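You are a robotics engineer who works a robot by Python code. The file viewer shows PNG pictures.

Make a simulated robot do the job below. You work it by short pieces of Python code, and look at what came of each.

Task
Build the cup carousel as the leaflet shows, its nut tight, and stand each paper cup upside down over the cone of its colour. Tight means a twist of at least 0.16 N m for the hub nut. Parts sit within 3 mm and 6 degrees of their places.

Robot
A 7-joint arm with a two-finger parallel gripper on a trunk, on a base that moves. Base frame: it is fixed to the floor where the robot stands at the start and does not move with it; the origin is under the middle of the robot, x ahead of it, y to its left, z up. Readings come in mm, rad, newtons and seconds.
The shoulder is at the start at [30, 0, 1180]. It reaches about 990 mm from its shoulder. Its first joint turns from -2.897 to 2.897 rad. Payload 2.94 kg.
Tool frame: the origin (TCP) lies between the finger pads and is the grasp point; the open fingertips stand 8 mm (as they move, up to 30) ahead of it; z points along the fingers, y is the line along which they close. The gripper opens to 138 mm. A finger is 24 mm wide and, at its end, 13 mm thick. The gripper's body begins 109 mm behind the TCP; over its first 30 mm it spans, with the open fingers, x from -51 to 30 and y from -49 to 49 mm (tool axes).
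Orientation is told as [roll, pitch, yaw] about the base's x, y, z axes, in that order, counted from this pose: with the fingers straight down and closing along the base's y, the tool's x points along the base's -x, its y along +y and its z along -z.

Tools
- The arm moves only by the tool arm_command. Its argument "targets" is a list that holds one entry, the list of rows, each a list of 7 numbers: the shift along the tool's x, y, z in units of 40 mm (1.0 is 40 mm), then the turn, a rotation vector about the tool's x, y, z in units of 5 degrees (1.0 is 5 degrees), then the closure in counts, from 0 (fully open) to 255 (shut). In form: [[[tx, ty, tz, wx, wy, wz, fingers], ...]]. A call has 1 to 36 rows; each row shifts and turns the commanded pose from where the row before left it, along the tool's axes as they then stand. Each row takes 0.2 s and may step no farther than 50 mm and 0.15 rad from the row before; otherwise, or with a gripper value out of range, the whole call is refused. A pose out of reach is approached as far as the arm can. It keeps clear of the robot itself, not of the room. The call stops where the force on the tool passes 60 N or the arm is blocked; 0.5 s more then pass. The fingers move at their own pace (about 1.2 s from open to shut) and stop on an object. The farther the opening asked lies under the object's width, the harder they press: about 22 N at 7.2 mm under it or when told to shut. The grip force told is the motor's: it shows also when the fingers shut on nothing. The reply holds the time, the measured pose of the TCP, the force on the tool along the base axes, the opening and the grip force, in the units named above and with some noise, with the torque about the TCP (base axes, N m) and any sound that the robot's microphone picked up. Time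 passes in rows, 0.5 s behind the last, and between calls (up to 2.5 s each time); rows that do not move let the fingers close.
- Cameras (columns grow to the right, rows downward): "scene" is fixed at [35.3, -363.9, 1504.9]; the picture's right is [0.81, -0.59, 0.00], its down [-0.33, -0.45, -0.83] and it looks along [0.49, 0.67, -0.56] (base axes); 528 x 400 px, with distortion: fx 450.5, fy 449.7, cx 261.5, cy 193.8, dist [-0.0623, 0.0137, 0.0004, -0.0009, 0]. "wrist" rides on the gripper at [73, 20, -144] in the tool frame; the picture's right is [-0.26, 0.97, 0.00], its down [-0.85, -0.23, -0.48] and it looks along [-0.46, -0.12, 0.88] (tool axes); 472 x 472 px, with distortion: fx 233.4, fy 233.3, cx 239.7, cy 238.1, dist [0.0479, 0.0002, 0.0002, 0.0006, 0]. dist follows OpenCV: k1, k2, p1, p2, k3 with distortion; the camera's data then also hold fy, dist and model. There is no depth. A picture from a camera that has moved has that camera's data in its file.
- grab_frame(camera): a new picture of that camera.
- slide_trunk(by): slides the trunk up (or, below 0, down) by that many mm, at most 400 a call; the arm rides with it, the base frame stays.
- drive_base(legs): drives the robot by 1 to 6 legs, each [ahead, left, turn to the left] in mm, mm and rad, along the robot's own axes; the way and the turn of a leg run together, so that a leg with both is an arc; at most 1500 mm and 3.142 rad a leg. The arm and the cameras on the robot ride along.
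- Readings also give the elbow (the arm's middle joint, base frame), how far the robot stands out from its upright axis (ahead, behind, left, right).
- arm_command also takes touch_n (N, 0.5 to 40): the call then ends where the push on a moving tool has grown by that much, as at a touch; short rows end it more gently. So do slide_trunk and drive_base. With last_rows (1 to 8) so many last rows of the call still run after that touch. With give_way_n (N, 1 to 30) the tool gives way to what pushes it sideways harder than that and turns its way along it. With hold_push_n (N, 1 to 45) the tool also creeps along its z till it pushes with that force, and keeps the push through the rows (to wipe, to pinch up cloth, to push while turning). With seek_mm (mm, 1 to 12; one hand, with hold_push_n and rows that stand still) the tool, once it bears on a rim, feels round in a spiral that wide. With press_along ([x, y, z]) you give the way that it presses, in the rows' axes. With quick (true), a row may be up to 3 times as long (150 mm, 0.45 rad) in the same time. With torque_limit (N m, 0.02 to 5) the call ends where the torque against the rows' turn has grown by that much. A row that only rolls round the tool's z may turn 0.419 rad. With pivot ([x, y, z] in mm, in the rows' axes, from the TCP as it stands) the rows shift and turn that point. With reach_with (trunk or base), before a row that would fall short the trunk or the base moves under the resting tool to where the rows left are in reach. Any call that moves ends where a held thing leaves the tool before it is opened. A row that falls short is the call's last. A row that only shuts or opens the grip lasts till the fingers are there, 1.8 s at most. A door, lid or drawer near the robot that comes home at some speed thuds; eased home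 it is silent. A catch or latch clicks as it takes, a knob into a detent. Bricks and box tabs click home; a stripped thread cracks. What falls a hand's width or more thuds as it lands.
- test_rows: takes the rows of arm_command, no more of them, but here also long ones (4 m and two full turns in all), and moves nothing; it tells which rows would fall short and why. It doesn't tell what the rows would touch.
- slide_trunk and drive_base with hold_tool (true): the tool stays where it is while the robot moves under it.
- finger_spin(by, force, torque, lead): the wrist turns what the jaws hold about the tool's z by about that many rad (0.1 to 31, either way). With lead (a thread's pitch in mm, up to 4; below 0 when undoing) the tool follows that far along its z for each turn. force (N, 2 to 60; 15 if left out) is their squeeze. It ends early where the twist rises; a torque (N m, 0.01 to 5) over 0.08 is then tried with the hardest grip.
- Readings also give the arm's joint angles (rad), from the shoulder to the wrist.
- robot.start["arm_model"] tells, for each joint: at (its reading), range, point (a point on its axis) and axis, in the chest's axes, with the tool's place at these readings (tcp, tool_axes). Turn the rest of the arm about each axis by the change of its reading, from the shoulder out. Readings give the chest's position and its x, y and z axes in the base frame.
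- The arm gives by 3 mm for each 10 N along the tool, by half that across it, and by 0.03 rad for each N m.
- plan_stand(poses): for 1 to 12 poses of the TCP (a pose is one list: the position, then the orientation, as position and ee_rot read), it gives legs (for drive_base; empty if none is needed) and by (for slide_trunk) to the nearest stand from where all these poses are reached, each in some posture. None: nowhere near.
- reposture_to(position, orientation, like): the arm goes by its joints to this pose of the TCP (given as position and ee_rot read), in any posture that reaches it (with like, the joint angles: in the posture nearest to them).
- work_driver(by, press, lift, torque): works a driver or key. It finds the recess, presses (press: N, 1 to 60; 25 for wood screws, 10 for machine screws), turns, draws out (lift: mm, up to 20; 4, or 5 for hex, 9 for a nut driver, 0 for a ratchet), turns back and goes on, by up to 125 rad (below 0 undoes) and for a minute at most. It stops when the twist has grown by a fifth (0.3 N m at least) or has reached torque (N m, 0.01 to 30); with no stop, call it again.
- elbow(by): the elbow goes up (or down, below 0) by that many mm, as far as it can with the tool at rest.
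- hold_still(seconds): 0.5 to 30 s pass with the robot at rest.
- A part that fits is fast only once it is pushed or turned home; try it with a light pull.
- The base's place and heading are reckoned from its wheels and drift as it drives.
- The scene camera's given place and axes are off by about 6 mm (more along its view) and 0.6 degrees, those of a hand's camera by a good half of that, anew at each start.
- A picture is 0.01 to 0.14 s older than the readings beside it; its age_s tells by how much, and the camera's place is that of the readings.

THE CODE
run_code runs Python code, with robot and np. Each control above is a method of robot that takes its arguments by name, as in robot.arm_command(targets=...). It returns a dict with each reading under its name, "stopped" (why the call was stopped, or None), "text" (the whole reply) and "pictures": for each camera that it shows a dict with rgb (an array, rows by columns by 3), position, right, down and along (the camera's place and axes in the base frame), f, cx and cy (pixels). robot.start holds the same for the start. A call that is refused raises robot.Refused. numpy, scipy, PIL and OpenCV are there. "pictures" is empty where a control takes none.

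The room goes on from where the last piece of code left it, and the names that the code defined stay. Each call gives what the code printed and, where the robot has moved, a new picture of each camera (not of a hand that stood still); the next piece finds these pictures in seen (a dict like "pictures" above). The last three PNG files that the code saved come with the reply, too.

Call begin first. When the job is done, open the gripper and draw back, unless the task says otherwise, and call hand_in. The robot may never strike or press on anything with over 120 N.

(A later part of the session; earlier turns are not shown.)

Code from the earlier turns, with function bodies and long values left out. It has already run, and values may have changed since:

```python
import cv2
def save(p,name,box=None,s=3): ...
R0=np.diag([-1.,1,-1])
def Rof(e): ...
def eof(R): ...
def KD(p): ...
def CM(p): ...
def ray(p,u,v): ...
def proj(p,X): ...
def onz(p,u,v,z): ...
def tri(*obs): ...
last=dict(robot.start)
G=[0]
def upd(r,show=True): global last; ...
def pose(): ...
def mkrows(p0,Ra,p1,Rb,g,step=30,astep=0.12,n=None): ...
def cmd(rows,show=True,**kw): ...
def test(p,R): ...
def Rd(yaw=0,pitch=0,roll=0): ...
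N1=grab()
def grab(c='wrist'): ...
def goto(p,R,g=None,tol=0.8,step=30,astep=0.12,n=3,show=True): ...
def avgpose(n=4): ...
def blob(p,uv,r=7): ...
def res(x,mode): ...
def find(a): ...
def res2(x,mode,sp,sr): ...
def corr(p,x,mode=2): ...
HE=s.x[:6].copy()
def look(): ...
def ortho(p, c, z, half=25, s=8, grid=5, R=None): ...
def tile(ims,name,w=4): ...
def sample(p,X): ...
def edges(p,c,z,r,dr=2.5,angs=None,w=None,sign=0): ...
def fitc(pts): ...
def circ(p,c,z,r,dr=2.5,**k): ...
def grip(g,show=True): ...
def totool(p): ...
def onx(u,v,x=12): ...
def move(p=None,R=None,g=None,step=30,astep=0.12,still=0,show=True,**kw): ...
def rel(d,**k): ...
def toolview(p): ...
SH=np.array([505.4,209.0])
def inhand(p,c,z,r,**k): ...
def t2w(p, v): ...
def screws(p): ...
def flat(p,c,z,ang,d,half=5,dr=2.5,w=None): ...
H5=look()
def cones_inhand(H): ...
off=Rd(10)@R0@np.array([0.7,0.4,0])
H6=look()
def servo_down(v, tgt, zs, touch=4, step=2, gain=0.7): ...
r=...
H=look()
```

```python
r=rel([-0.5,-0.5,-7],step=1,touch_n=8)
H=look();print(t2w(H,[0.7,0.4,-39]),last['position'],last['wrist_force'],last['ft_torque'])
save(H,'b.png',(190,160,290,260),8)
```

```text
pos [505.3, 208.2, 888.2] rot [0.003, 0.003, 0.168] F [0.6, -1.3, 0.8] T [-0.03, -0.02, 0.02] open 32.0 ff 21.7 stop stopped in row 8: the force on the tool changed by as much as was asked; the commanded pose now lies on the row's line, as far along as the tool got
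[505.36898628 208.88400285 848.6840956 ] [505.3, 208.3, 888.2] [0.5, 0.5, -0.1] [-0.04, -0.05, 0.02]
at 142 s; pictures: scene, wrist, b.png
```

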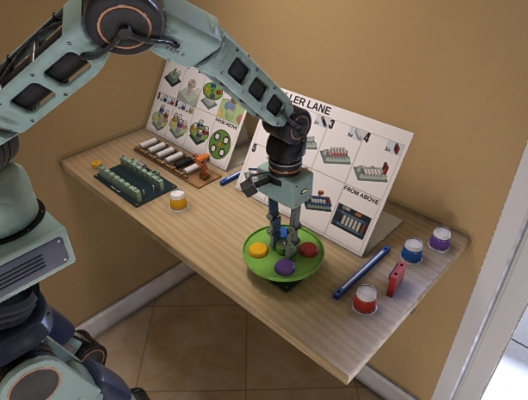

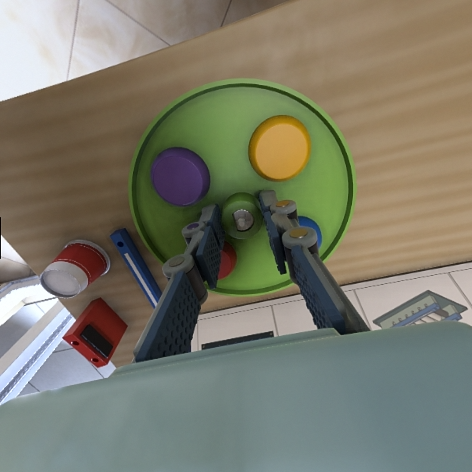

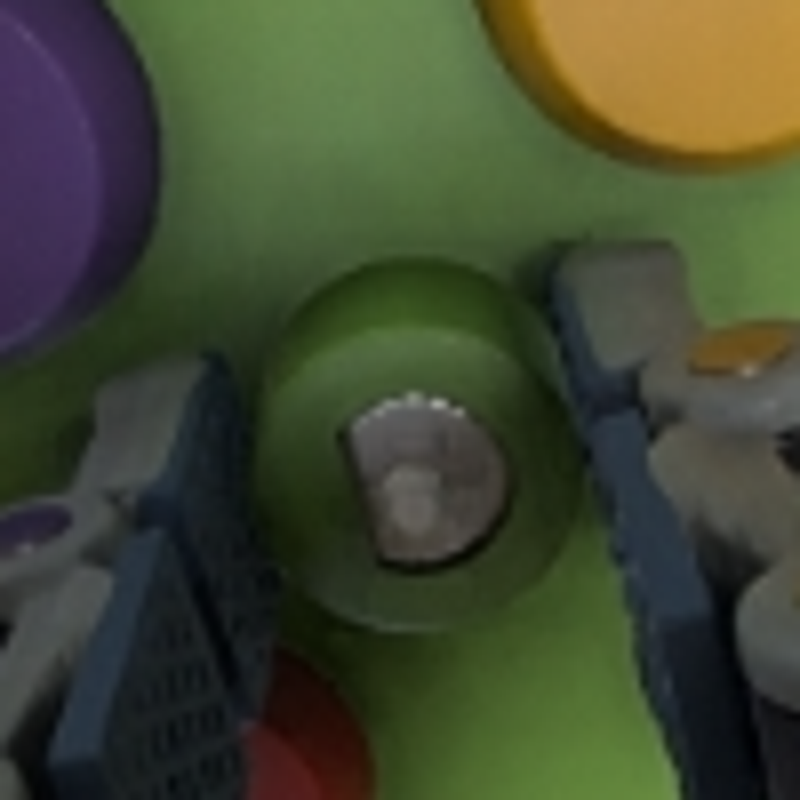

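```python
r=cmd([[0,0,0,0,0,0,G[0]]]*8,hold_push_n=10)
H=look();print(last['position'],last['wrist_force'])
save(H,'b.png',(190,160,290,260),8)
```

```text
pos [505.3, 208.4, 888.1] rot [-0.003, 0.003, 0.171] F [-1.0, 0.3, 9.7] T [-0.05, -0.02, -0.03] open 32.0 ff 21.7 stop None
[505.3, 208.3, 888.1] [-1.7, 0.5, 12.7]
at 144 s; pictures: scene, wrist, b.png
```

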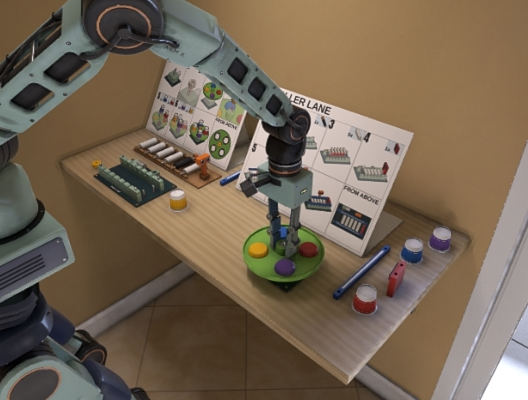

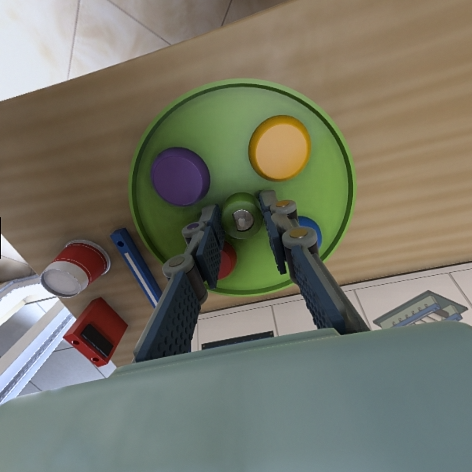

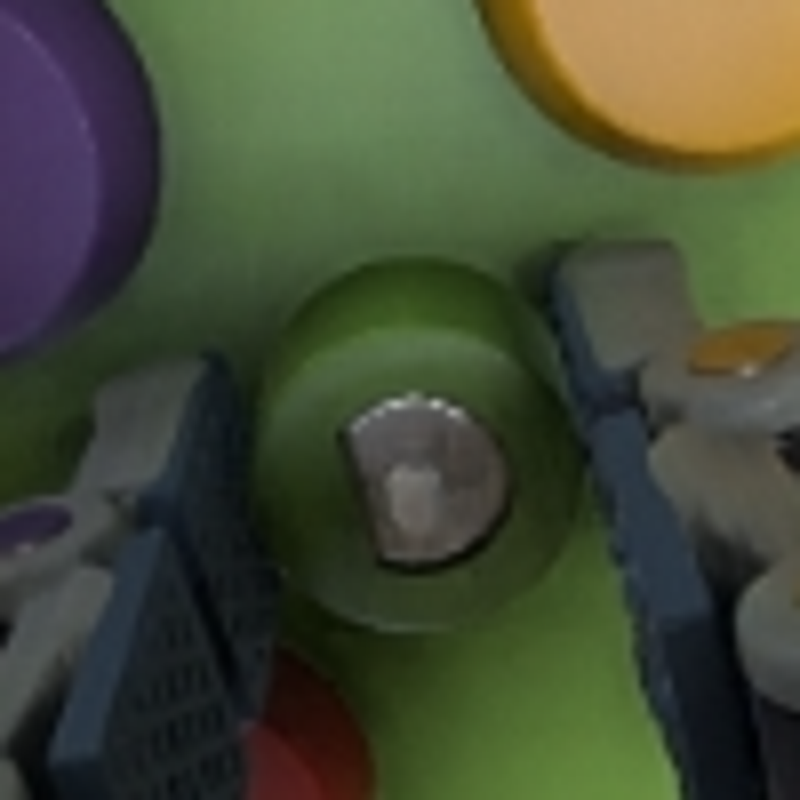

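```python
cmd([[0,0,-1.5/40,0,0,0,G[0]]]*2+[[0,0,0,0,0,0,G[0]]])
grip(165)
rel([0,0,45],step=10)
goto([505,209,930],Rd(10));U1=look()
goto([565,200,935],Rd(10));U2=look()
goto([505,209,930],Rd(100));U3=look()
goto([505,209,930],Rd(-60));U4=look()
UU=[U1,U2,U3,U4]
for z in (870,872,874):
    print(z,[circ(p,SH,z,16,dr=1.5)[:3].tolist() for p in UU])
tile([ortho(q,SH,872,20,10) for q in UU]+[ortho(q,SH,880,20,10) for q in UU],'a.png')
```

```text
pos [505.4, 208.3, 888.1] rot [0.001, 0.002, 0.171] F [-1.0, -0.6, 2.4] T [-0.04, -0.06, 0.01] open 32.0 ff 22.0 stop None
pos [505.2, 207.7, 885.7] rot [0.001, 0.003, 0.171] F [0.2, 0.3, -1.2] T [0.0, 0.01, 0.0] open 48.2 ff 0.1 stop None
pos [504.4, 206.2, 930.1] rot [0.001, 0.002, 0.171] F [0.4, -0.9, 1.2] T [0.0, 0.02, 0.02] open 48.2 ff 0.1 stop None
pos [505.6, 208.0, 930.4] rot [0.003, 0.0, 0.176] F [0.2, -0.7, 0.1] T [0.01, 0.03, -0.02] open 48.2 ff 0.1 stop None
pos [566.7, 201.5, 936.4] rot [-0.004, 0.0, 0.176] F [0.2, 0.3, -0.1] T [-0.01, 0.03, 0.0] open 48.2 ff 0.1 stop None
pos [506.2, 207.7, 930.8] rot [-0.004, -0.002, 1.747] F [0.2, 0.1, -0.1] T [-0.04, 0.01, 0.01] open 48.2 ff 0.0 stop None
pos [506.4, 208.4, 929.8] rot [-0.002, 0.002, -1.037] F [0.3, 0.2, -0.8] T [0.02, 0.0, 0.01] open 48.2 ff 0.1 stop None
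870 [[506.94, 208.84, 15.84], [506.36, 208.36, 15.35], [506.28, 208.72, 15.79], [506.61, 208.31, 15.68]]
872 [[506.28, 208.89, 15.7], [506.25, 208.32, 15.22], [506.27, 208.03, 15.64], [506.42, 208.99, 15.52]]
874 [[505.58, 208.95, 15.54], [506.16, 208.33, 15.06], [506.2, 207.33, 15.49], [506.23, 209.66, 15.37]]
at 166 s; pictures: scene, wrist, a.png
```

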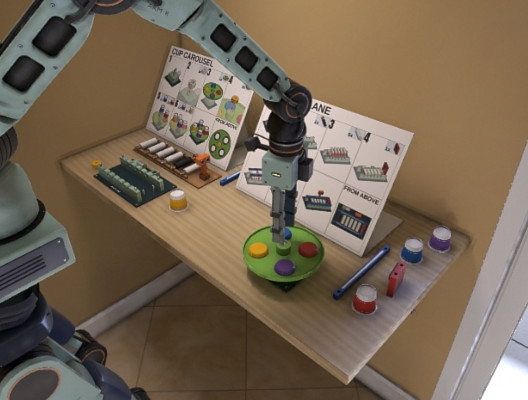

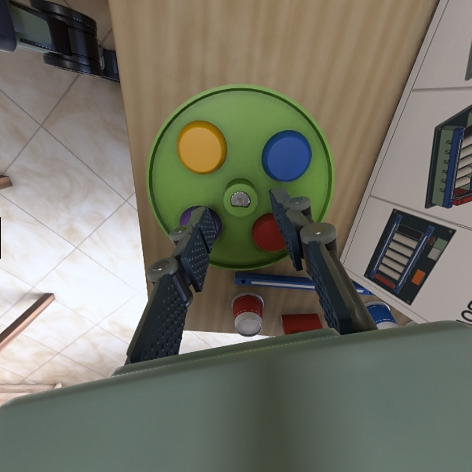

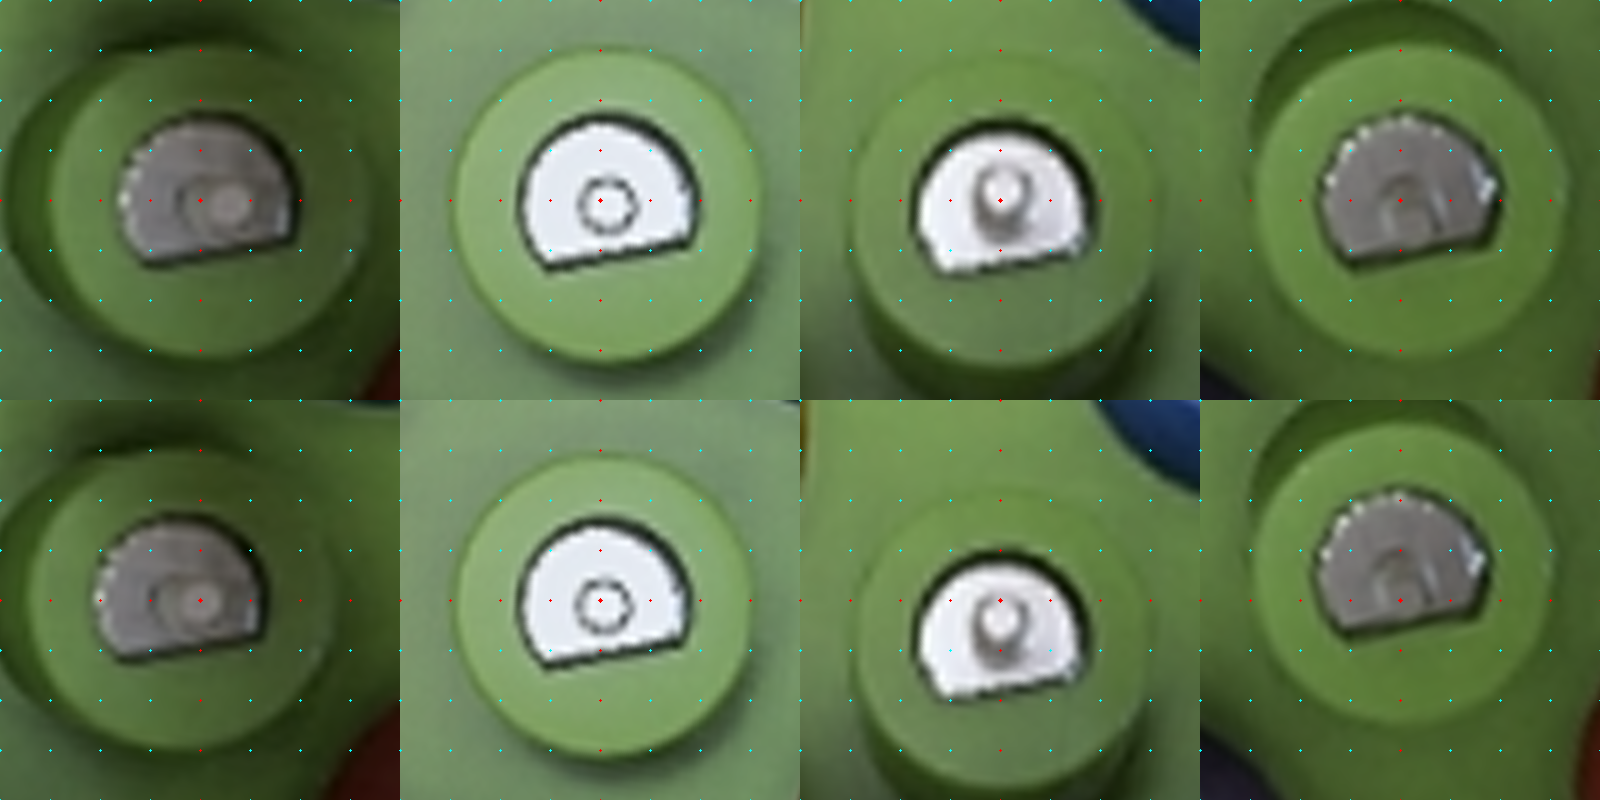

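```python
SH=np.array([505.8,208.7])
n1=corr(N1,HE); nut=onz(n1,213.8,159.5,815);print(nut)
move([500,220,970],Rd(10))
move([380,800,970],Rd(10))
goto([nut[0]+50,nut[1],900],Rd(10));M1=look()
goto([nut[0],nut[1],870],Rd(10));M2=look()
for z in (812,814,816,818):
    print(z,[circ(p,nut,z,16.5,dr=2.5,w=(-1,0,1))[:3].tolist() for p in (n1,M1,M2)],[circ(p,nut,z,3.3,dr=2,w=(1,0,0))[:3].tolist() for p in (n1,M1,M2)])
tile([ortho(q,nut,815,25,8) for q in (n1,M1,M2)],'a.png',3)
```

```text
Traceback (most recent call last):
  File "code34", line 3, in <module>
    n1=corr(N1,HE); nut=onz(n1,213.8,159.5,815);print(nut)
  File "code14", line 6, in corr
    C=Rot.from_matrix([CM(p),p['tR']@Rc]).mean().as_matrix();o=(np.array(p['position'],float)+p['tp']+p['tR']@tc)/2
                             ~^^^^^^
KeyError: 'tR'
at 166 s; pictures: none, as the robot has not moved
```

```python
n1=corr(N1,HE,0); nut=onz(n1,213.8,159.5,815);print(nut)
move([500,220,970],Rd(10))
move([380,800,970],Rd(10))
goto([nut[0]+50,nut[1],900],Rd(10));M1=look()
goto([nut[0],nut[1],870],Rd(10));M2=look()
for z in (812,814,816,818):
    print(z,[circ(p,nut,z,16.5,dr=2.5,w=(-1,0,1))[:3].tolist() for p in (n1,M1,M2)],[circ(p,nut,z,3.3,dr=2,w=(1,0,0))[:3].tolist() for p in (n1,M1,M2)])
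tile([ortho(q,nut,815,25,8) for q in (n1,M1,M2)],'a.png',3)
```

```text
[323.67454799 897.83798684 815.        ]
pos [500.4, 220.4, 968.4] rot [0.0, 0.001, 0.173] F [-0.6, -0.5, 0.5] T [0.0, 0.03, 0.01] open 48.2 ff 0.0 stop None
pos [380.8, 800.8, 971.0] rot [-0.003, 0.003, 0.169] F [-0.5, 0.2, 0.0] T [0.04, -0.03, 0.0] open 48.2 ff 0.0 stop None
pos [373.5, 898.6, 900.1] rot [-0.002, 0.001, 0.171] F [0.1, -0.1, 0.2] T [0.01, -0.03, 0.0] open 48.2 ff 0.1 stop None
pos [325.3, 898.5, 869.3] rot [-0.003, -0.003, 0.177] F [-0.3, -0.4, -0.1] T [-0.01, 0.0, -0.03] open 48.2 ff 0.0 stop None
812 [[323.31, 897.34, 14.14], [323.7, 896.9, 13.84], [323.76, 896.78, 14.44]] [[323.8, 896.96, 3.26], [323.68, 896.93, 3.11], [324.89, 896.77, 3.3]]
814 [[323.01, 897.58, 14.0], [323.55, 896.97, 13.73], [323.08, 896.88, 14.31]] [[323.47, 897.21, 3.23], [323.53, 896.99, 3.09], [324.18, 896.83, 3.26]]
816 [[322.67, 897.8, 13.86], [323.36, 897.02, 13.61], [322.3, 896.95, 14.21]] [[323.13, 897.45, 3.2], [323.35, 897.05, 3.05], [323.48, 896.9, 3.23]]
818 [[322.35, 898.03, 13.74], [323.19, 897.09, 13.5], [321.75, 897.08, 14.05]] [[322.8, 897.69, 3.18], [323.19, 897.11, 3.03], [322.77, 896.97, 3.2]]
at 180 s; pictures: scene, wrist, a.png
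```

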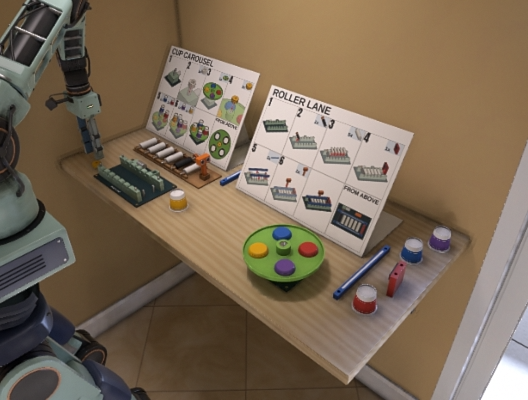

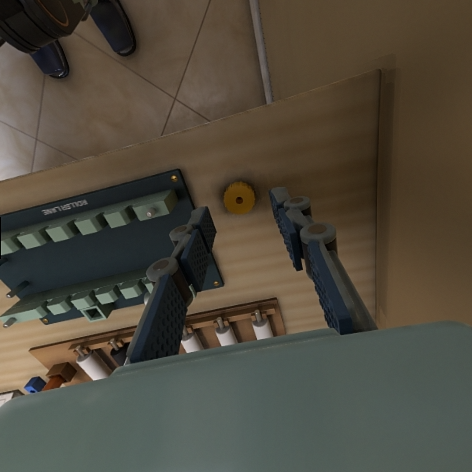

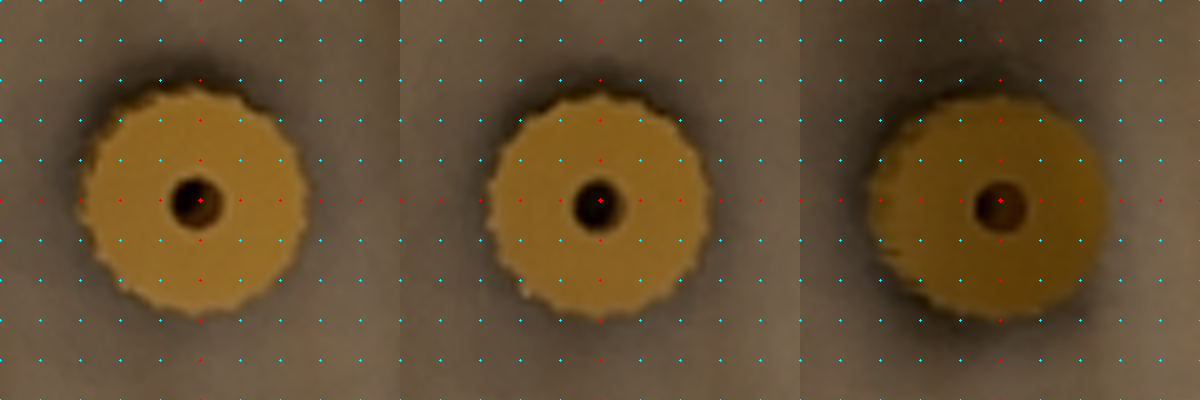

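```python
grip(175)
NZ=815
def nuterr():
    H=look(); c=circ(H,(323.5,897),NZ,3.2,dr=2,w=(1,0,0)); w=t2w(H,[0,0.4,NZ-last['position'][2]])
    e=c[:2]-w[:2]; print('nut',c,'err',e.round(2),last['position'],last['ee_rot']); return e
for z in (850,840,835,834):
    e=nuterr(); r=rel([*(0.7*e),z-last['position'][2]],step=3,touch_n=3,show=False)
    if r['stopped']:break
e=nuterr()
```

```text
pos [325.5, 898.3, 869.3] rot [0.004, 0.005, 0.177] F [0.2, 0.1, -0.6] T [0.0, 0.01, -0.02] open 43.0 ff 0.2 stop None
nut [323.91 897.16   3.22   0.1 ] err [-0.74 -1.72] [325.5, 898.4, 869.3] [0.003, 0.004, 0.177]
nut [322.42 897.5    3.28   0.  ] err [ 0.64 -1.21] [321.8, 897.3, 850.9] [0.003, 0.004, 0.177]
nut [322.56 896.28   3.27   0.09] err [-1.   -0.97] [323.4, 896.5, 839.6] [0.004, 0.004, 0.177]
nut [322.53 896.31   3.25   0.09] err [ 0.11 -0.34] [322.3, 895.8, 835.7] [0.003, 0.005, 0.177]
nut [322.1  897.09   3.26   0.01] err [-1.07  0.26] [323.1, 895.8, 833.0] [0.003, 0.005, 0.177]
at 188 s; pictures: scene, wrist
```

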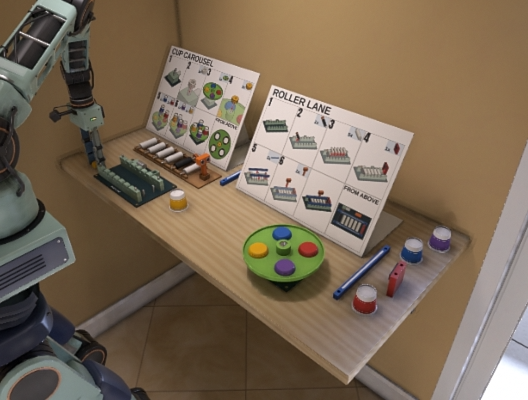

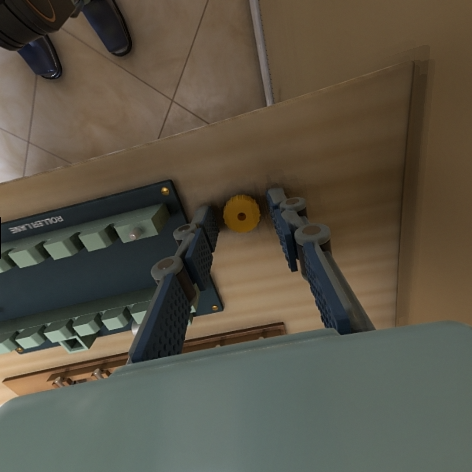

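```python
rel([-0.5,0.1,0.5],still=1)
e=nuterr()
grip(192);grip(230)
zg=last['position'][2]
e=nuterr()
rel([0,0,40],step=8,still=1)
H=look();tv=toolview(H)
print(zg,circ(tv,(0,0),NZ-zg,3.2,dr=2,w=(1,0,0)),circ(tv,(0,0),NZ-zg,14,dr=2,w=(-1,0,1),angs=np.arange(-70,70,4)))
save(H,'a.png',(190,160,290,260),8)
```

```text
pos [322.9, 894.4, 834.4] rot [0.004, 0.004, 0.177] F [0.5, -0.4, 0.2] T [0.02, 0.02, 0.0] open 43.0 ff 0.0 stop None
nut [323.74 895.92   3.29   0.01] err [0.99 0.41] [323.0, 894.4, 834.4] [0.003, 0.004, 0.177]
pos [323.0, 894.4, 834.4] rot [0.003, 0.005, 0.177] F [-0.3, 0.0, 0.4] T [0.03, 0.0, 0.03] open 34.2 ff 0.0 stop None
pos [322.9, 894.4, 834.4] rot [0.003, 0.005, 0.177] F [0.1, -0.1, -0.2] T [0.0, 0.0, 0.0] open 26.9 ff 22.1 stop None
nut [323.91 895.78   3.26   0.01] err [1.17 0.27] [323.0, 894.4, 834.4] [0.003, 0.005, 0.177]
pos [321.7, 896.1, 873.0] rot [0.004, 0.004, 0.177] F [-0.2, 0.0, -0.5] T [0.0, 0.03, 0.01] open 26.9 ff 21.6 stop None
834.4 [1.4  0.43 3.21 0.09] [ 0.28  0.79 14.25  0.11]
at 193 s; pictures: scene, wrist, a.png
```

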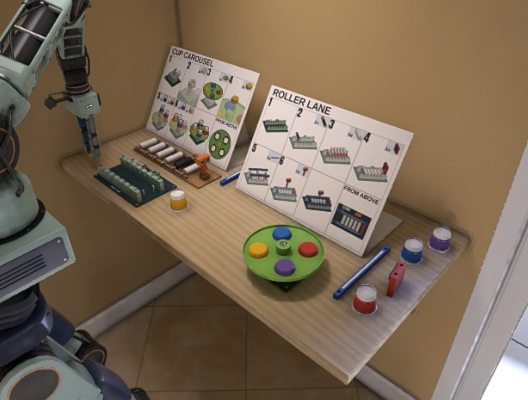

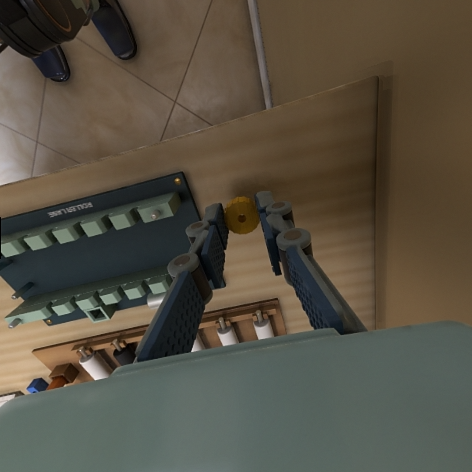

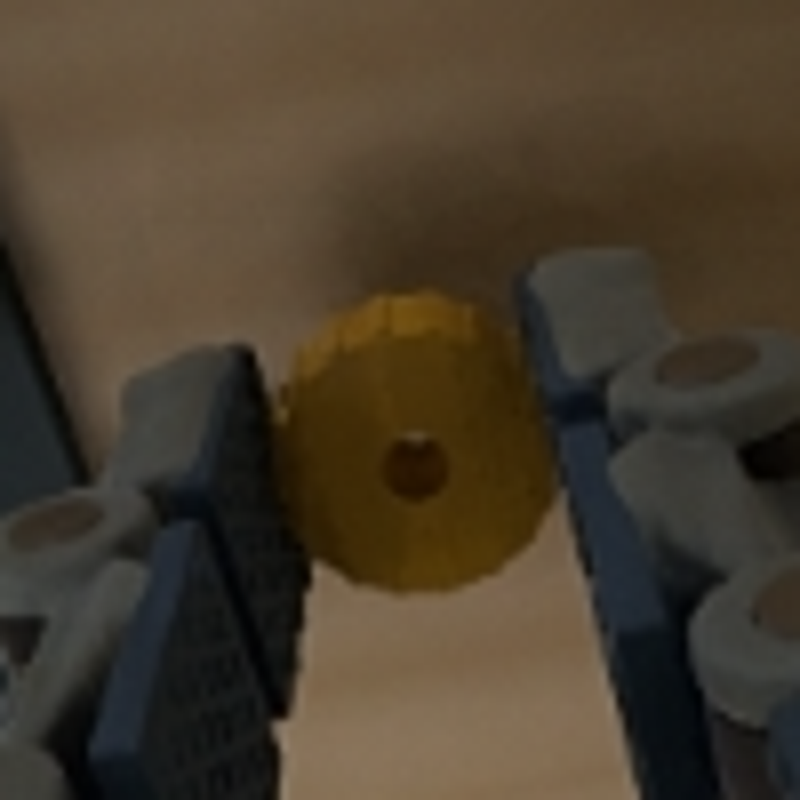

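```python
zb=800.6-zg
eb=edges(tv,(1.5,0.4),zb,14,2.5,angs=np.arange(150,212,3),w=(-1,0,1));print(np.round(eb[:,:2],1).tolist())
for zt in (811,813,815):
    et=edges(tv,(1.5,0.4),zt-zg,14,2.5,angs=np.arange(-30,32,6),w=(-1,0,3));print(zt,circ(tv,(1,0),zt-zg,3.2,dr=2,w=(1,0,0)),np.round(et[:,0],1).tolist())
b=np.clip(ortho(tv,(0,0),zb,20,16).astype(float)*2,0,255).astype(np.uint8);t=np.clip(ortho(tv,(0,0),813-zg,20,16).astype(float)*2,0,255).astype(np.uint8)
tile([b,t],'a.png',2)
```

```text
[[-9.5, 6.7], [-9.9, 6.2], [-10.2, 5.6], [-10.4, 5.0], [-10.6, 4.3], [-10.9, 3.7], [-10.9, 3.0], [-11.0, 2.4], [-11.1, 1.7], [-11.3, 1.1], [-11.4, 0.4], [-11.3, -0.3], [-11.1, -0.9], [-10.9, -1.6], [-10.8, -2.2], [-10.8, -2.9], [-10.7, -3.6], [-10.6, -4.3], [-10.5, -4.9], [-10.2, -5.5], [-9.8, -6.1]]
811 [3.1  0.   3.3  0.07] [14.8, 15.6, 16.1, 16.4, 16.8, 17.0, 16.7, 16.3, 16.1, 15.1, 14.5]
813 [2.25 0.22 3.25 0.08] [13.9, 14.7, 15.0, 15.4, 15.7, 16.0, 15.6, 15.4, 15.3, 14.5, 13.8]
815 [1.4  0.42 3.21 0.05] [13.0, 13.7, 14.1, 14.3, 14.6, 15.0, 14.6, 14.6, 14.2, 13.8, 13.0]
at 193 s; pictures: a.png
```

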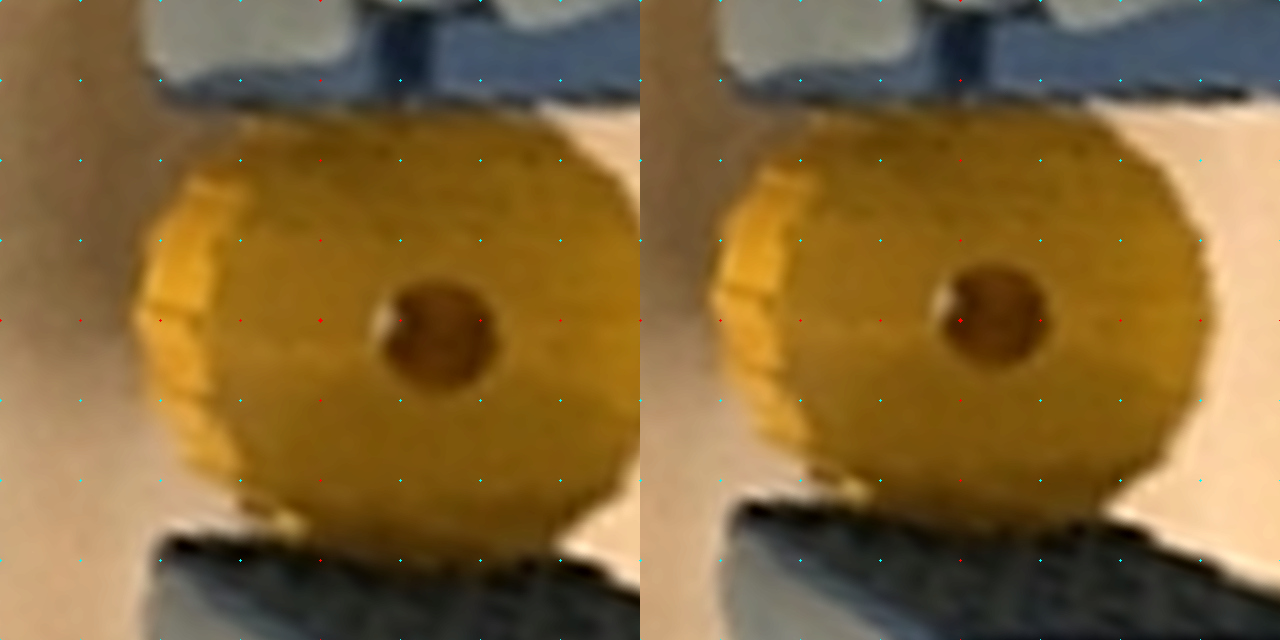

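```python
NZ=812.8
rel([0,0,-33],step=6)
r=rel([0,0,-9],step=1,touch_n=3)
print('z touch',last['position'])
grip(182)
def nuterr():
    H=look(); zt=NZ-last['position'][2]; tv=toolview(H); c=circ(tv,(1,0.3),zt,3.2,dr=2.5,w=(1,0,0))
    e=(Rof(last['ee_rot'])@R0@np.array([c[0],c[1]-0.3,0]))[:2]; print('nut',c,'err',e.round(2),last['position'],last['ee_rot']); return e
for i in range(6):
    e=nuterr()
    if np.linalg.norm(e)<0.5 and abs(last['position'][2]-834)<1.2: break
    rel([*(0.6*e),0.5*(834-last['position'][2])],still=1,show=False)
```

```text
pos [323.5, 895.4, 840.2] rot [0.004, 0.004, 0.177] F [-0.8, -0.1, 0.4] T [-0.02, -0.03, 0.02] open 26.9 ff 22.1 stop None
pos [321.8, 895.8, 833.6] rot [0.003, 0.004, 0.177] F [0.4, -0.1, -0.2] T [0.02, -0.03, -0.03] open 26.9 ff 22.2 stop stopped in row 9: the force on the tool changed by as much as was asked; the commanded pose now lies on the row's line, as far along as the tool got
z touch [321.8, 895.8, 833.6]
pos [321.7, 895.8, 833.6] rot [0.003, 0.004, 0.177] F [-0.1, 0.1, 0.3] T [-0.01, 0.01, -0.01] open 39.4 ff 0.1 stop None
nut [1.92 0.2  3.34 0.1 ] err [1.91 0.24] [321.7, 895.8, 833.6] [0.003, 0.004, 0.177]
nut [1.04 0.99 3.33 0.1 ] err [0.9  0.86] [323.4, 895.0, 833.5] [0.003, 0.004, 0.177]
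nut [0.47 0.25 3.31 0.01] err [0.47 0.03] [323.4, 896.7, 833.7] [0.003, 0.004, 0.177]
at 200 s; pictures: scene, wrist
```

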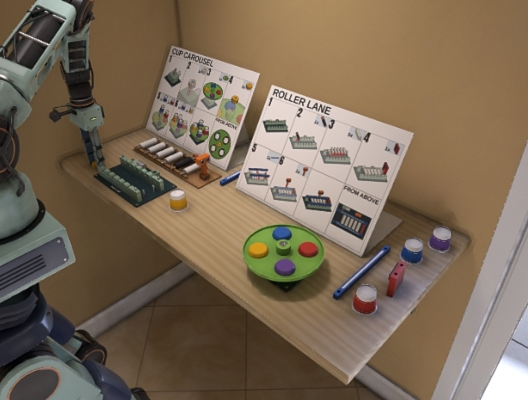

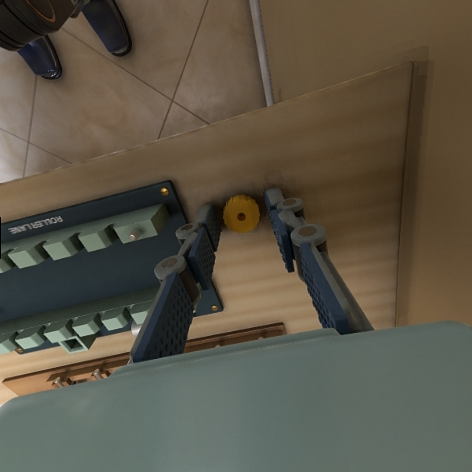

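```python
grip(195);grip(230)
zg=last['position'][2]
rel([0,0,40],step=8,still=1)
H=look();tv=toolview(H);nc=circ(tv,(0,0),NZ-zg,3.2,dr=2,w=(1,0,0));print(zg,nc)
NV=[nc[0],nc[1],800.6-zg]
move([380,800,960],Rd(10))
move([500,230,960],Rd(10))
goto([505.3,208.4,935],Rd(10))
H=look();tv=toolview(H);print(circ(tv,(0,0),NZ-zg,3.2,dr=2,w=(1,0,0)),t2w(H,NV))
print('hub',circ(H,SH,871.5,15.7,dr=1.5,angs=np.arange(110,270,4)),'rim',circ(H,SH,857.5,87,dr=2,angs=np.r_[np.arange(105,275,4),np.arange(-10,40,4)],w=(0,-1,1)))
for p in UU: print('rim',circ(p,SH,857.5,87,dr=2,w=(0,-1,1)))
save(H,'a.png',(190,150,290,250),8)
```

```text
pos [323.4, 896.7, 833.7] rot [0.003, 0.004, 0.177] F [-0.6, -0.6, 0.5] T [0.02, -0.06, 0.03] open 32.9 ff 0.0 stop None
pos [323.4, 896.7, 833.7] rot [0.003, 0.004, 0.177] F [0.8, -0.5, -0.3] T [-0.01, 0.01, 0.03] open 26.7 ff 21.6 stop None
pos [325.5, 896.7, 874.2] rot [0.003, 0.004, 0.177] F [-1.2, 0.1, -0.3] T [-0.02, 0.02, -0.01] open 26.7 ff 22.3 stop None
833.7 [0.56 0.26 3.24 0.1 ]
pos [380.0, 797.7, 961.0] rot [0.002, -0.003, 0.169] F [0.2, -0.4, -0.3] T [-0.01, -0.02, 0.0] open 26.7 ff 21.8 stop None
pos [496.1, 233.6, 962.8] rot [-0.005, -0.004, 0.177] F [-0.7, 0.1, 1.3] T [-0.05, 0.0, 0.03] open 26.7 ff 21.9 stop None
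pos [503.6, 208.1, 933.1] rot [0.005, -0.004, 0.179] F [-0.5, 0.6, 0.4] T [0.0, 0.0, 0.0] open 26.7 ff 22.3 stop None
[0.43 0.16 3.24 0.1 ] [505.68869745 208.82360486 900.53268739]
hub [505.04 208.68  15.41   0.13] rim [505.35 208.55  88.4    0.1 ]
rim [506.32 208.85  88.53   0.1 ]
rim [506.19 208.59  88.52   0.09]
rim [505.77 208.02  88.69   0.1 ]
rim [506.5  208.64  88.52   0.09]
at 212 s; pictures: scene, wrist, a.png
```

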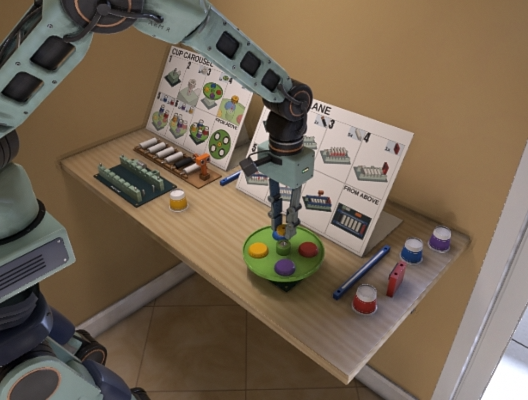

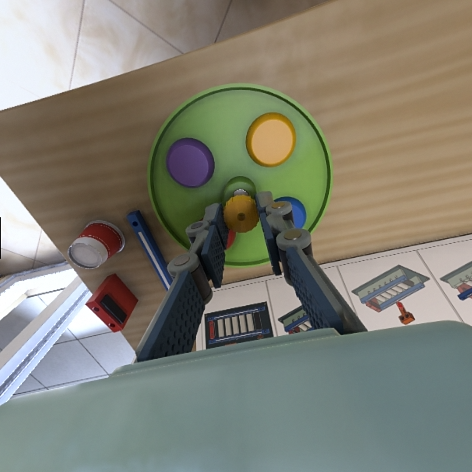

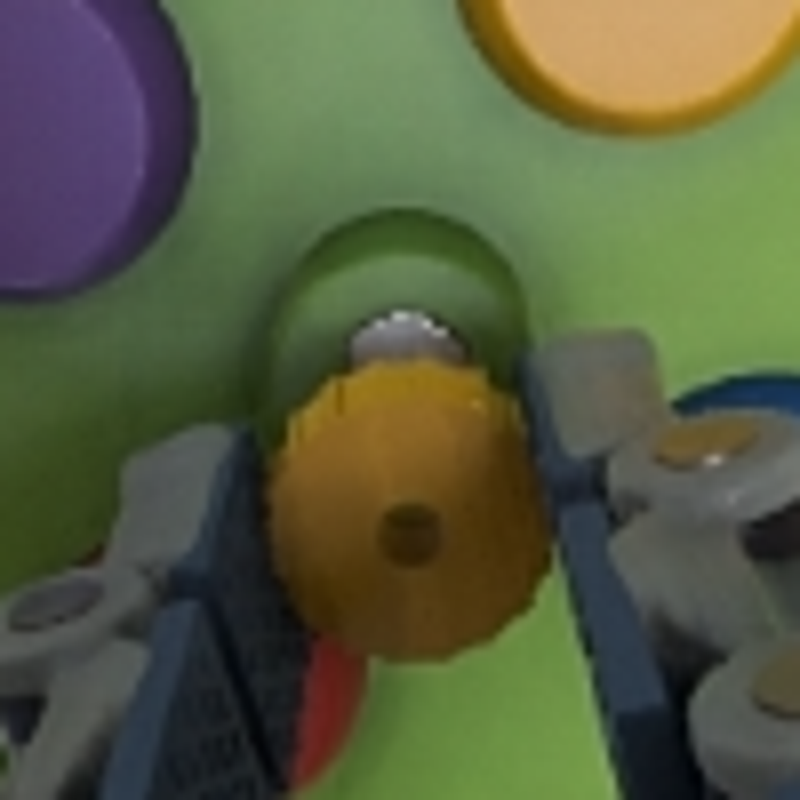

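```python
NV=[0.45,0.2,800.6-zg]
def rimfit(H,angs=None):
    yaw=np.degrees(eof(H['tR'])[2])
    if angs is None: angs=np.r_[np.arange(95,265,4),np.arange(-15,25,4)]+yaw
    z=857.5
    for i in range(2):
        c=circ(H,SH if i==0 else c[:2],z,88.5,dr=2.5,angs=angs,w=(0,-1,1))
        dz=(H['position'][2]-z)*(1-88.5/c[2]); 
        if i==0: z+=dz
    return c[:2],z+dz-857.5
def naligned():
    H=look();c,dz=rimfit(H);w=t2w(H,NV);e=c-w[:2]
    print('err',e.round(2),'nut bottom z',round(w[2]-dz,1),last['position'],last['ee_rot'],last['wrist_force']);return e,w[2]-dz,H
move(R=Rd(10))
for zt in (890,885,882,881,881):
    e,z,H=naligned()
    if z<882 and np.linalg.norm(e)<0.4: break
    r=rel([*(0.6*e),zt-z],step=2,touch_n=3,show=False)
    if r['stopped']:break
e,z,H=naligned()
save(H,'a.png',(190,150,290,250),8)
```

```text
pos [506.9, 207.7, 934.2] rot [0.0, 0.003, 0.179] F [-0.2, -0.3, -0.9] T [-0.04, 0.0, 0.02] open 26.7 ff 21.6 stop None
err [-1.01  0.62] nut bottom z 900.8 [506.5, 207.8, 934.1] [0.0, 0.003, 0.179] [-0.3, -0.2, -0.2]
err [ 0.55 -0.58] nut bottom z 889.0 [505.9, 208.9, 921.7] [0.0, 0.003, 0.179] [-0.8, -0.1, -0.5]
err [-0.27  0.05] nut bottom z 886.4 [504.9, 210.0, 918.9] [0.0, 0.003, 0.179] [-0.4, 0.1, 0.0]
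err [-1.29  0.3 ] nut bottom z 881.5 [506.4, 207.1, 914.8] [0.0, 0.003, 0.179] [-0.2, -0.4, -0.1]
err [-0.7   1.09] nut bottom z 880.4 [506.3, 206.6, 912.4] [0.0, 0.003, 0.179] [0.1, -0.6, -0.8]
err [0.52 0.17] nut bottom z 882.0 [504.6, 208.0, 914.3] [0.0, 0.003, 0.179] [-0.2, 0.3, -0.3]
at 221 s; pictures: scene, wrist, a.png
```

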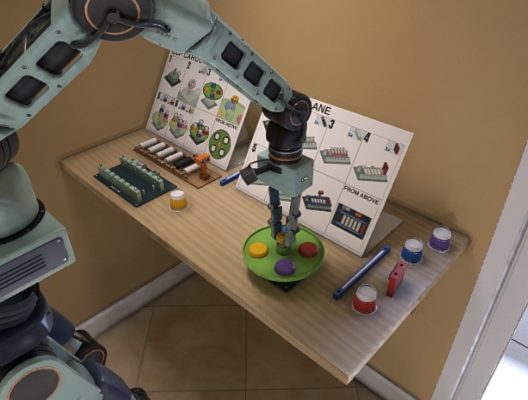

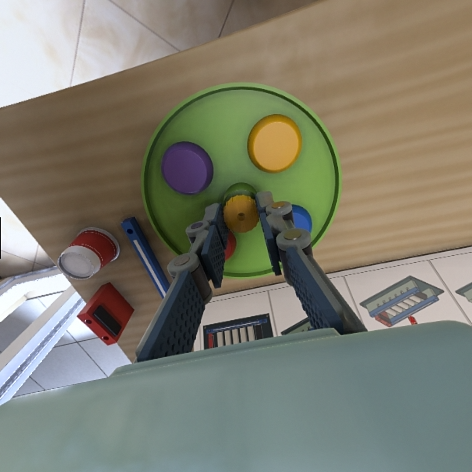

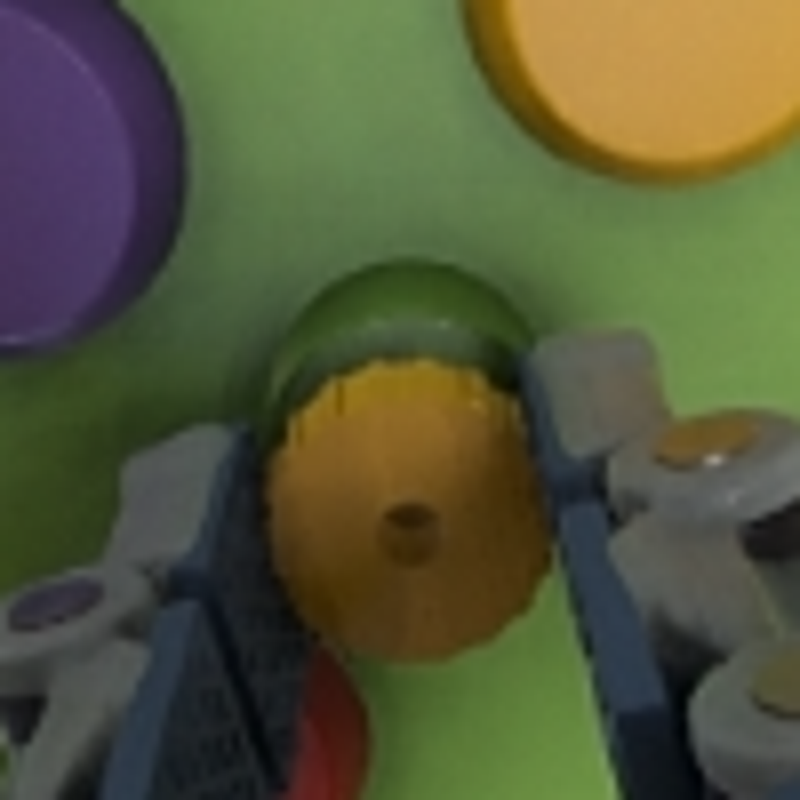

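```python
r=rel([0.2,0,-10],step=0.7,touch_n=3)
e,z,H=naligned()
r=cmd([[0,0,0,0,0,0,G[0]]]*6,hold_push_n=4)
e,z,H=naligned()
print(r['text'])
save(H,'a.png',(190,150,290,250),8)
```

```text
pos [505.9, 207.7, 909.9] rot [0.0, 0.003, 0.179] F [0.2, -0.6, 0.8] T [-0.03, -0.06, 0.0] open 26.5 ff 22.0 stop stopped in row 10: the force on the tool changed by as much as was asked; the commanded pose now lies on the row's line, as far along as the tool got
err [0.49 0.63] nut bottom z 877.0 [505.9, 207.8, 909.9] [-0.002, 0.003, 0.179] [-0.2, -0.8, 0.0]
pos [505.9, 207.8, 909.9] rot [-0.001, 0.005, 0.18] F [-2.5, -2.0, 4.7] T [-0.01, 0.07, -0.01] open 26.5 ff 22.3 stop None
err [0.51 0.66] nut bottom z 877.0 [505.9, 207.8, 909.9] [-0.002, 0.004, 0.179] [-3.4, -2.2, 4.7]
t: 225.0
position: [505.9, 207.8, 909.9]
ee_rot: [-0.001, 0.005, 0.18]
wrist_force: [-2.5, -2.0, 4.7]
mean force: [-1.82, -2.01, 3.89]
ft_torque: [-0.01, 0.07, -0.01]
opening: 26.5
finger_force: 22.3
joint angles: [1.002, 0.817, 0.585, 1.712, -0.6, 0.801, -0.122]
elbow: [233.6, 212.2, 1409.8]
joints allow a turn about the tool's z of: [4.363, -3.142]
trunk travel left (down, up): [-400.0, 53.0]
robot x, y, heading: [1.5, 401.1, 0.188]
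stands out: [513.0, 283.0, 298.0, 330.0]
chest position: [-1.7, 400.6, 1180.7]
chest axes: [[0.9826, 0.1856, 0.0006], [-0.1856, 0.9826, 0.0], [-0.0006, -0.0001, 1.0]]
at 226 s; pictures: scene, wrist, a.png
```

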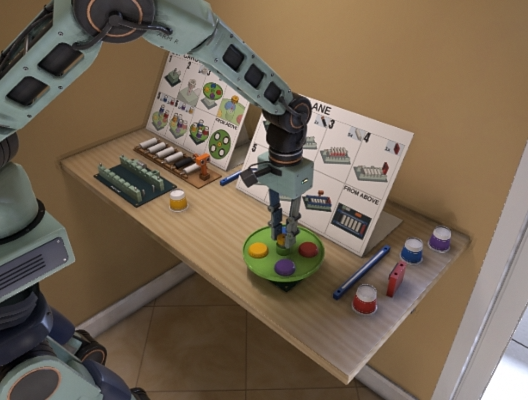

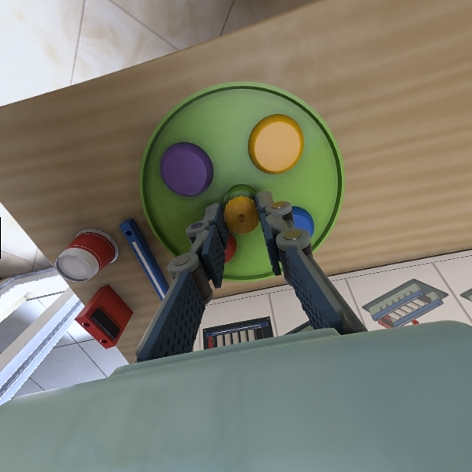

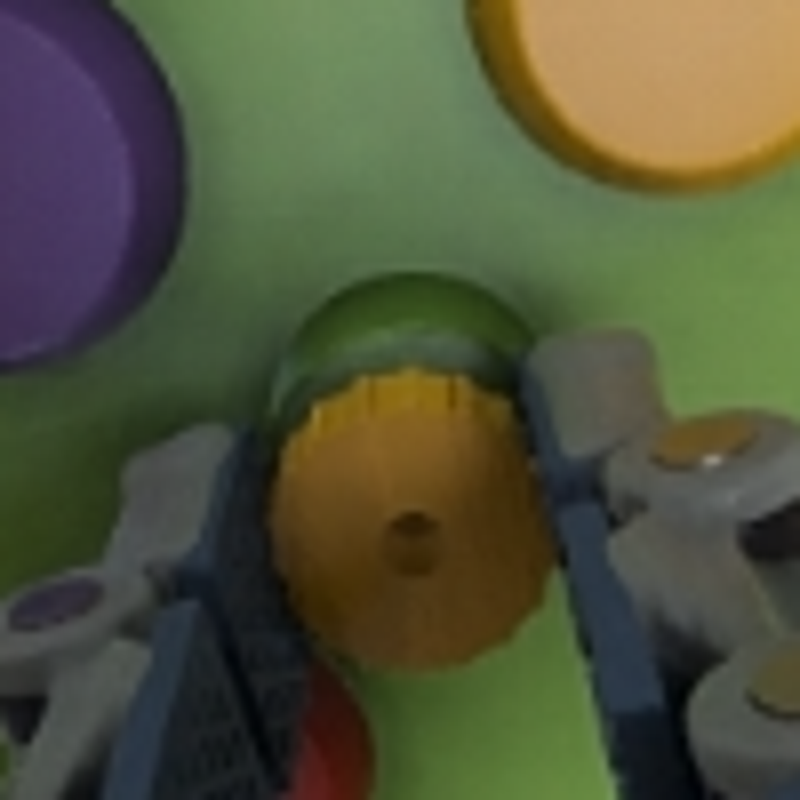

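```python
def nutstate():
    H=look();tv=toolview(H);c,dz=rimfit(H)
    nc=circ(tv,(0.8,0.2),NZ-zg,3.2,dr=2,w=(1,0,0))
    w=t2w(H,NV)
    print('rim-axis',(c-w[:2]).round(2),'z',round(w[2]-dz,2),'nut in hand',nc[:3],last['position'],np.round(np.degrees(last['ee_rot']),1),last['wrist_force'],last['ft_torque'])
    return H
H=nutstate()
ims=[H]
for k in range(3):
    r=cmd([[0,0,0,0,0,2,G[0]]]*6+[[0,0,0,0,0,0,G[0]]],hold_push_n=4,torque_limit=0.12)
    H=nutstate();ims.append(H)
    if r['stopped']:break
tile([cv2.resize(h['rgb'][175:255,200:280],None,fx=5,fy=5,interpolation=cv2.INTER_CUBIC) for h in ims],'a.png')
```

```text
rim-axis [0.51 0.68] z 876.99 nut in hand [1.51 0.15 3.28] [505.9, 207.8, 909.9] [-0.1  0.2 10.3] [-1.4, -2.1, 4.4] [-0.03, 0.08, 0.03]
pos [503.9, 208.3, 910.6] rot [0.0, 0.005, -0.871] F [-1.7, -0.9, 3.8] T [0.0, 0.02, 0.0] open 26.5 ff 21.9 stop None
rim-axis [0.7  0.21] z 876.75 nut in hand [1.57 0.25 3.32] [503.9, 208.3, 910.6] [  0.    0.3 -49.9] [-1.5, -0.3, 4.5] [0.02, 0.03, 0.01]
pos [505.2, 209.0, 909.8] rot [-0.001, 0.003, -1.92] F [1.2, 1.6, 5.1] T [0.02, 0.0, 0.03] open 26.5 ff 21.7 stop None
rim-axis [ 0.62 -0.24] z 876.41 nut in hand [1.57 0.28 3.29] [505.2, 209.0, 909.8] [   0.1    0.3 -110.1] [0.4, 1.7, 4.6] [0.02, 0.01, 0.04]
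pos [506.0, 207.8, 908.4] rot [0.001, 0.002, -2.97] F [1.6, 0.9, 3.5] T [0.09, -0.06, 0.0] open 26.5 ff 22.2 stop None
rim-axis [ 0.18 -0.17] z 876.47 nut in hand [1.66 0.34 3.25] [506.0, 207.8, 908.4] [   0.1    0.  -170.2] [1.8, 0.2, 4.8] [0.08, -0.09, 0.05]
at 232 s; pictures: scene, wrist, a.png
```

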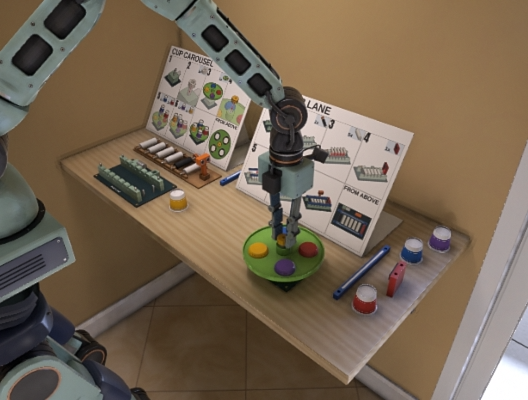

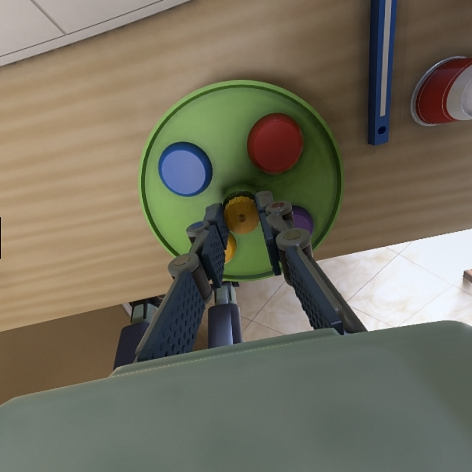

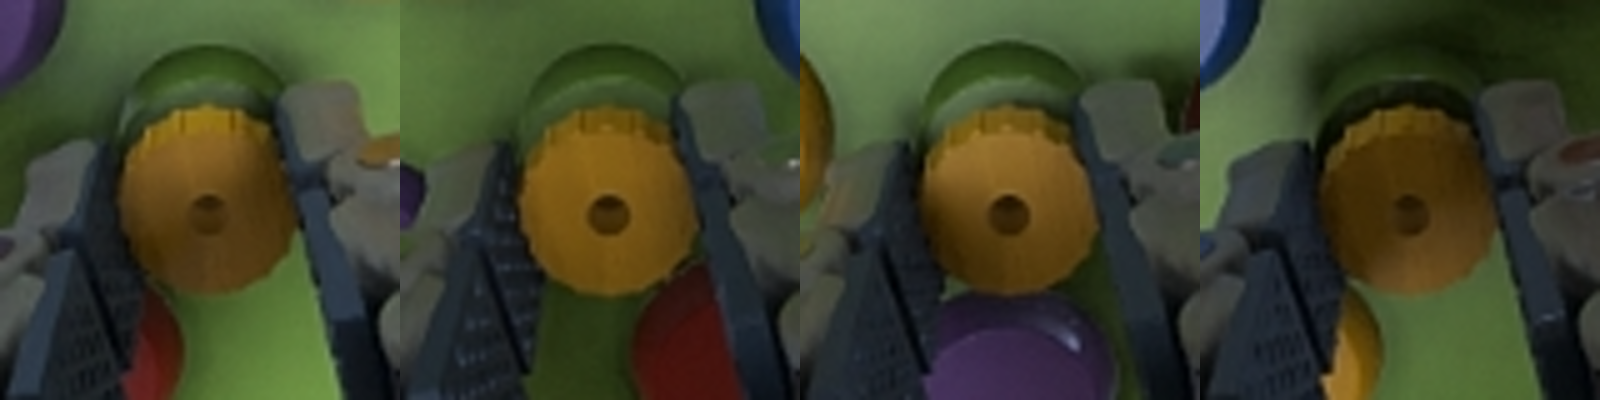

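```python
r=cmd([[0,0,-0.7/40,0,0,0,G[0]]]*4+[[0,0,0,0,0,0,G[0]]]*3)
H=nutstate()
```

```text
pos [505.9, 207.7, 908.4] rot [0.0, 0.002, -2.973] F [2.9, 0.3, 0.1] T [0.11, -0.03, 0.0] open 26.5 ff 21.9 stop None
rim-axis [ 0.15 -0.26] z 876.47 nut in hand [1.62 0.37 3.21] [505.9, 207.7, 908.4] [   0.1    0.2 -170.2] [1.6, 0.4, -0.3] [0.05, -0.09, -0.01]
at 234 s; pictures: scene, wrist
```

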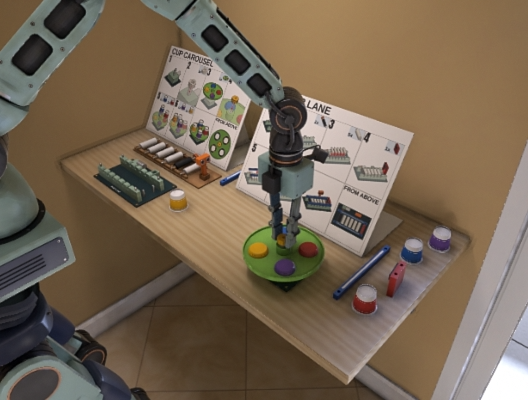

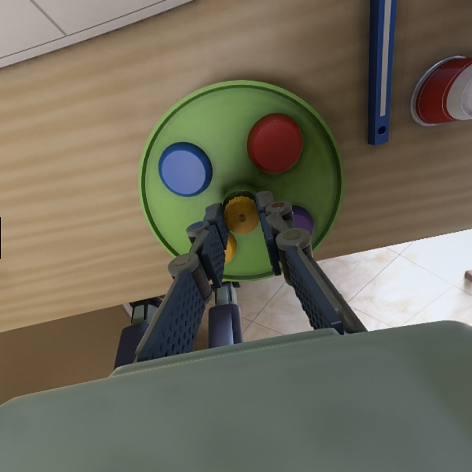

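```python
r=cmd([[0,0,-0.7/40,0,0,0,G[0]]]*3+[[0,0,0,0,0,0,G[0]]]*3)
H=nutstate()
```

```text
pos [506.0, 207.8, 908.4] rot [0.002, 0.001, -2.971] F [1.5, -0.7, -6.8] T [0.07, -0.1, 0.04] open 26.5 ff 22.2 stop None
rim-axis [ 0.11 -0.28] z 876.42 nut in hand [1.62 0.37 3.22] [506.0, 207.8, 908.4] [   0.1    0.1 -170.2] [3.4, -2.2, -6.0] [0.04, -0.12, 0.04]
at 236 s; pictures: scene, wrist
```

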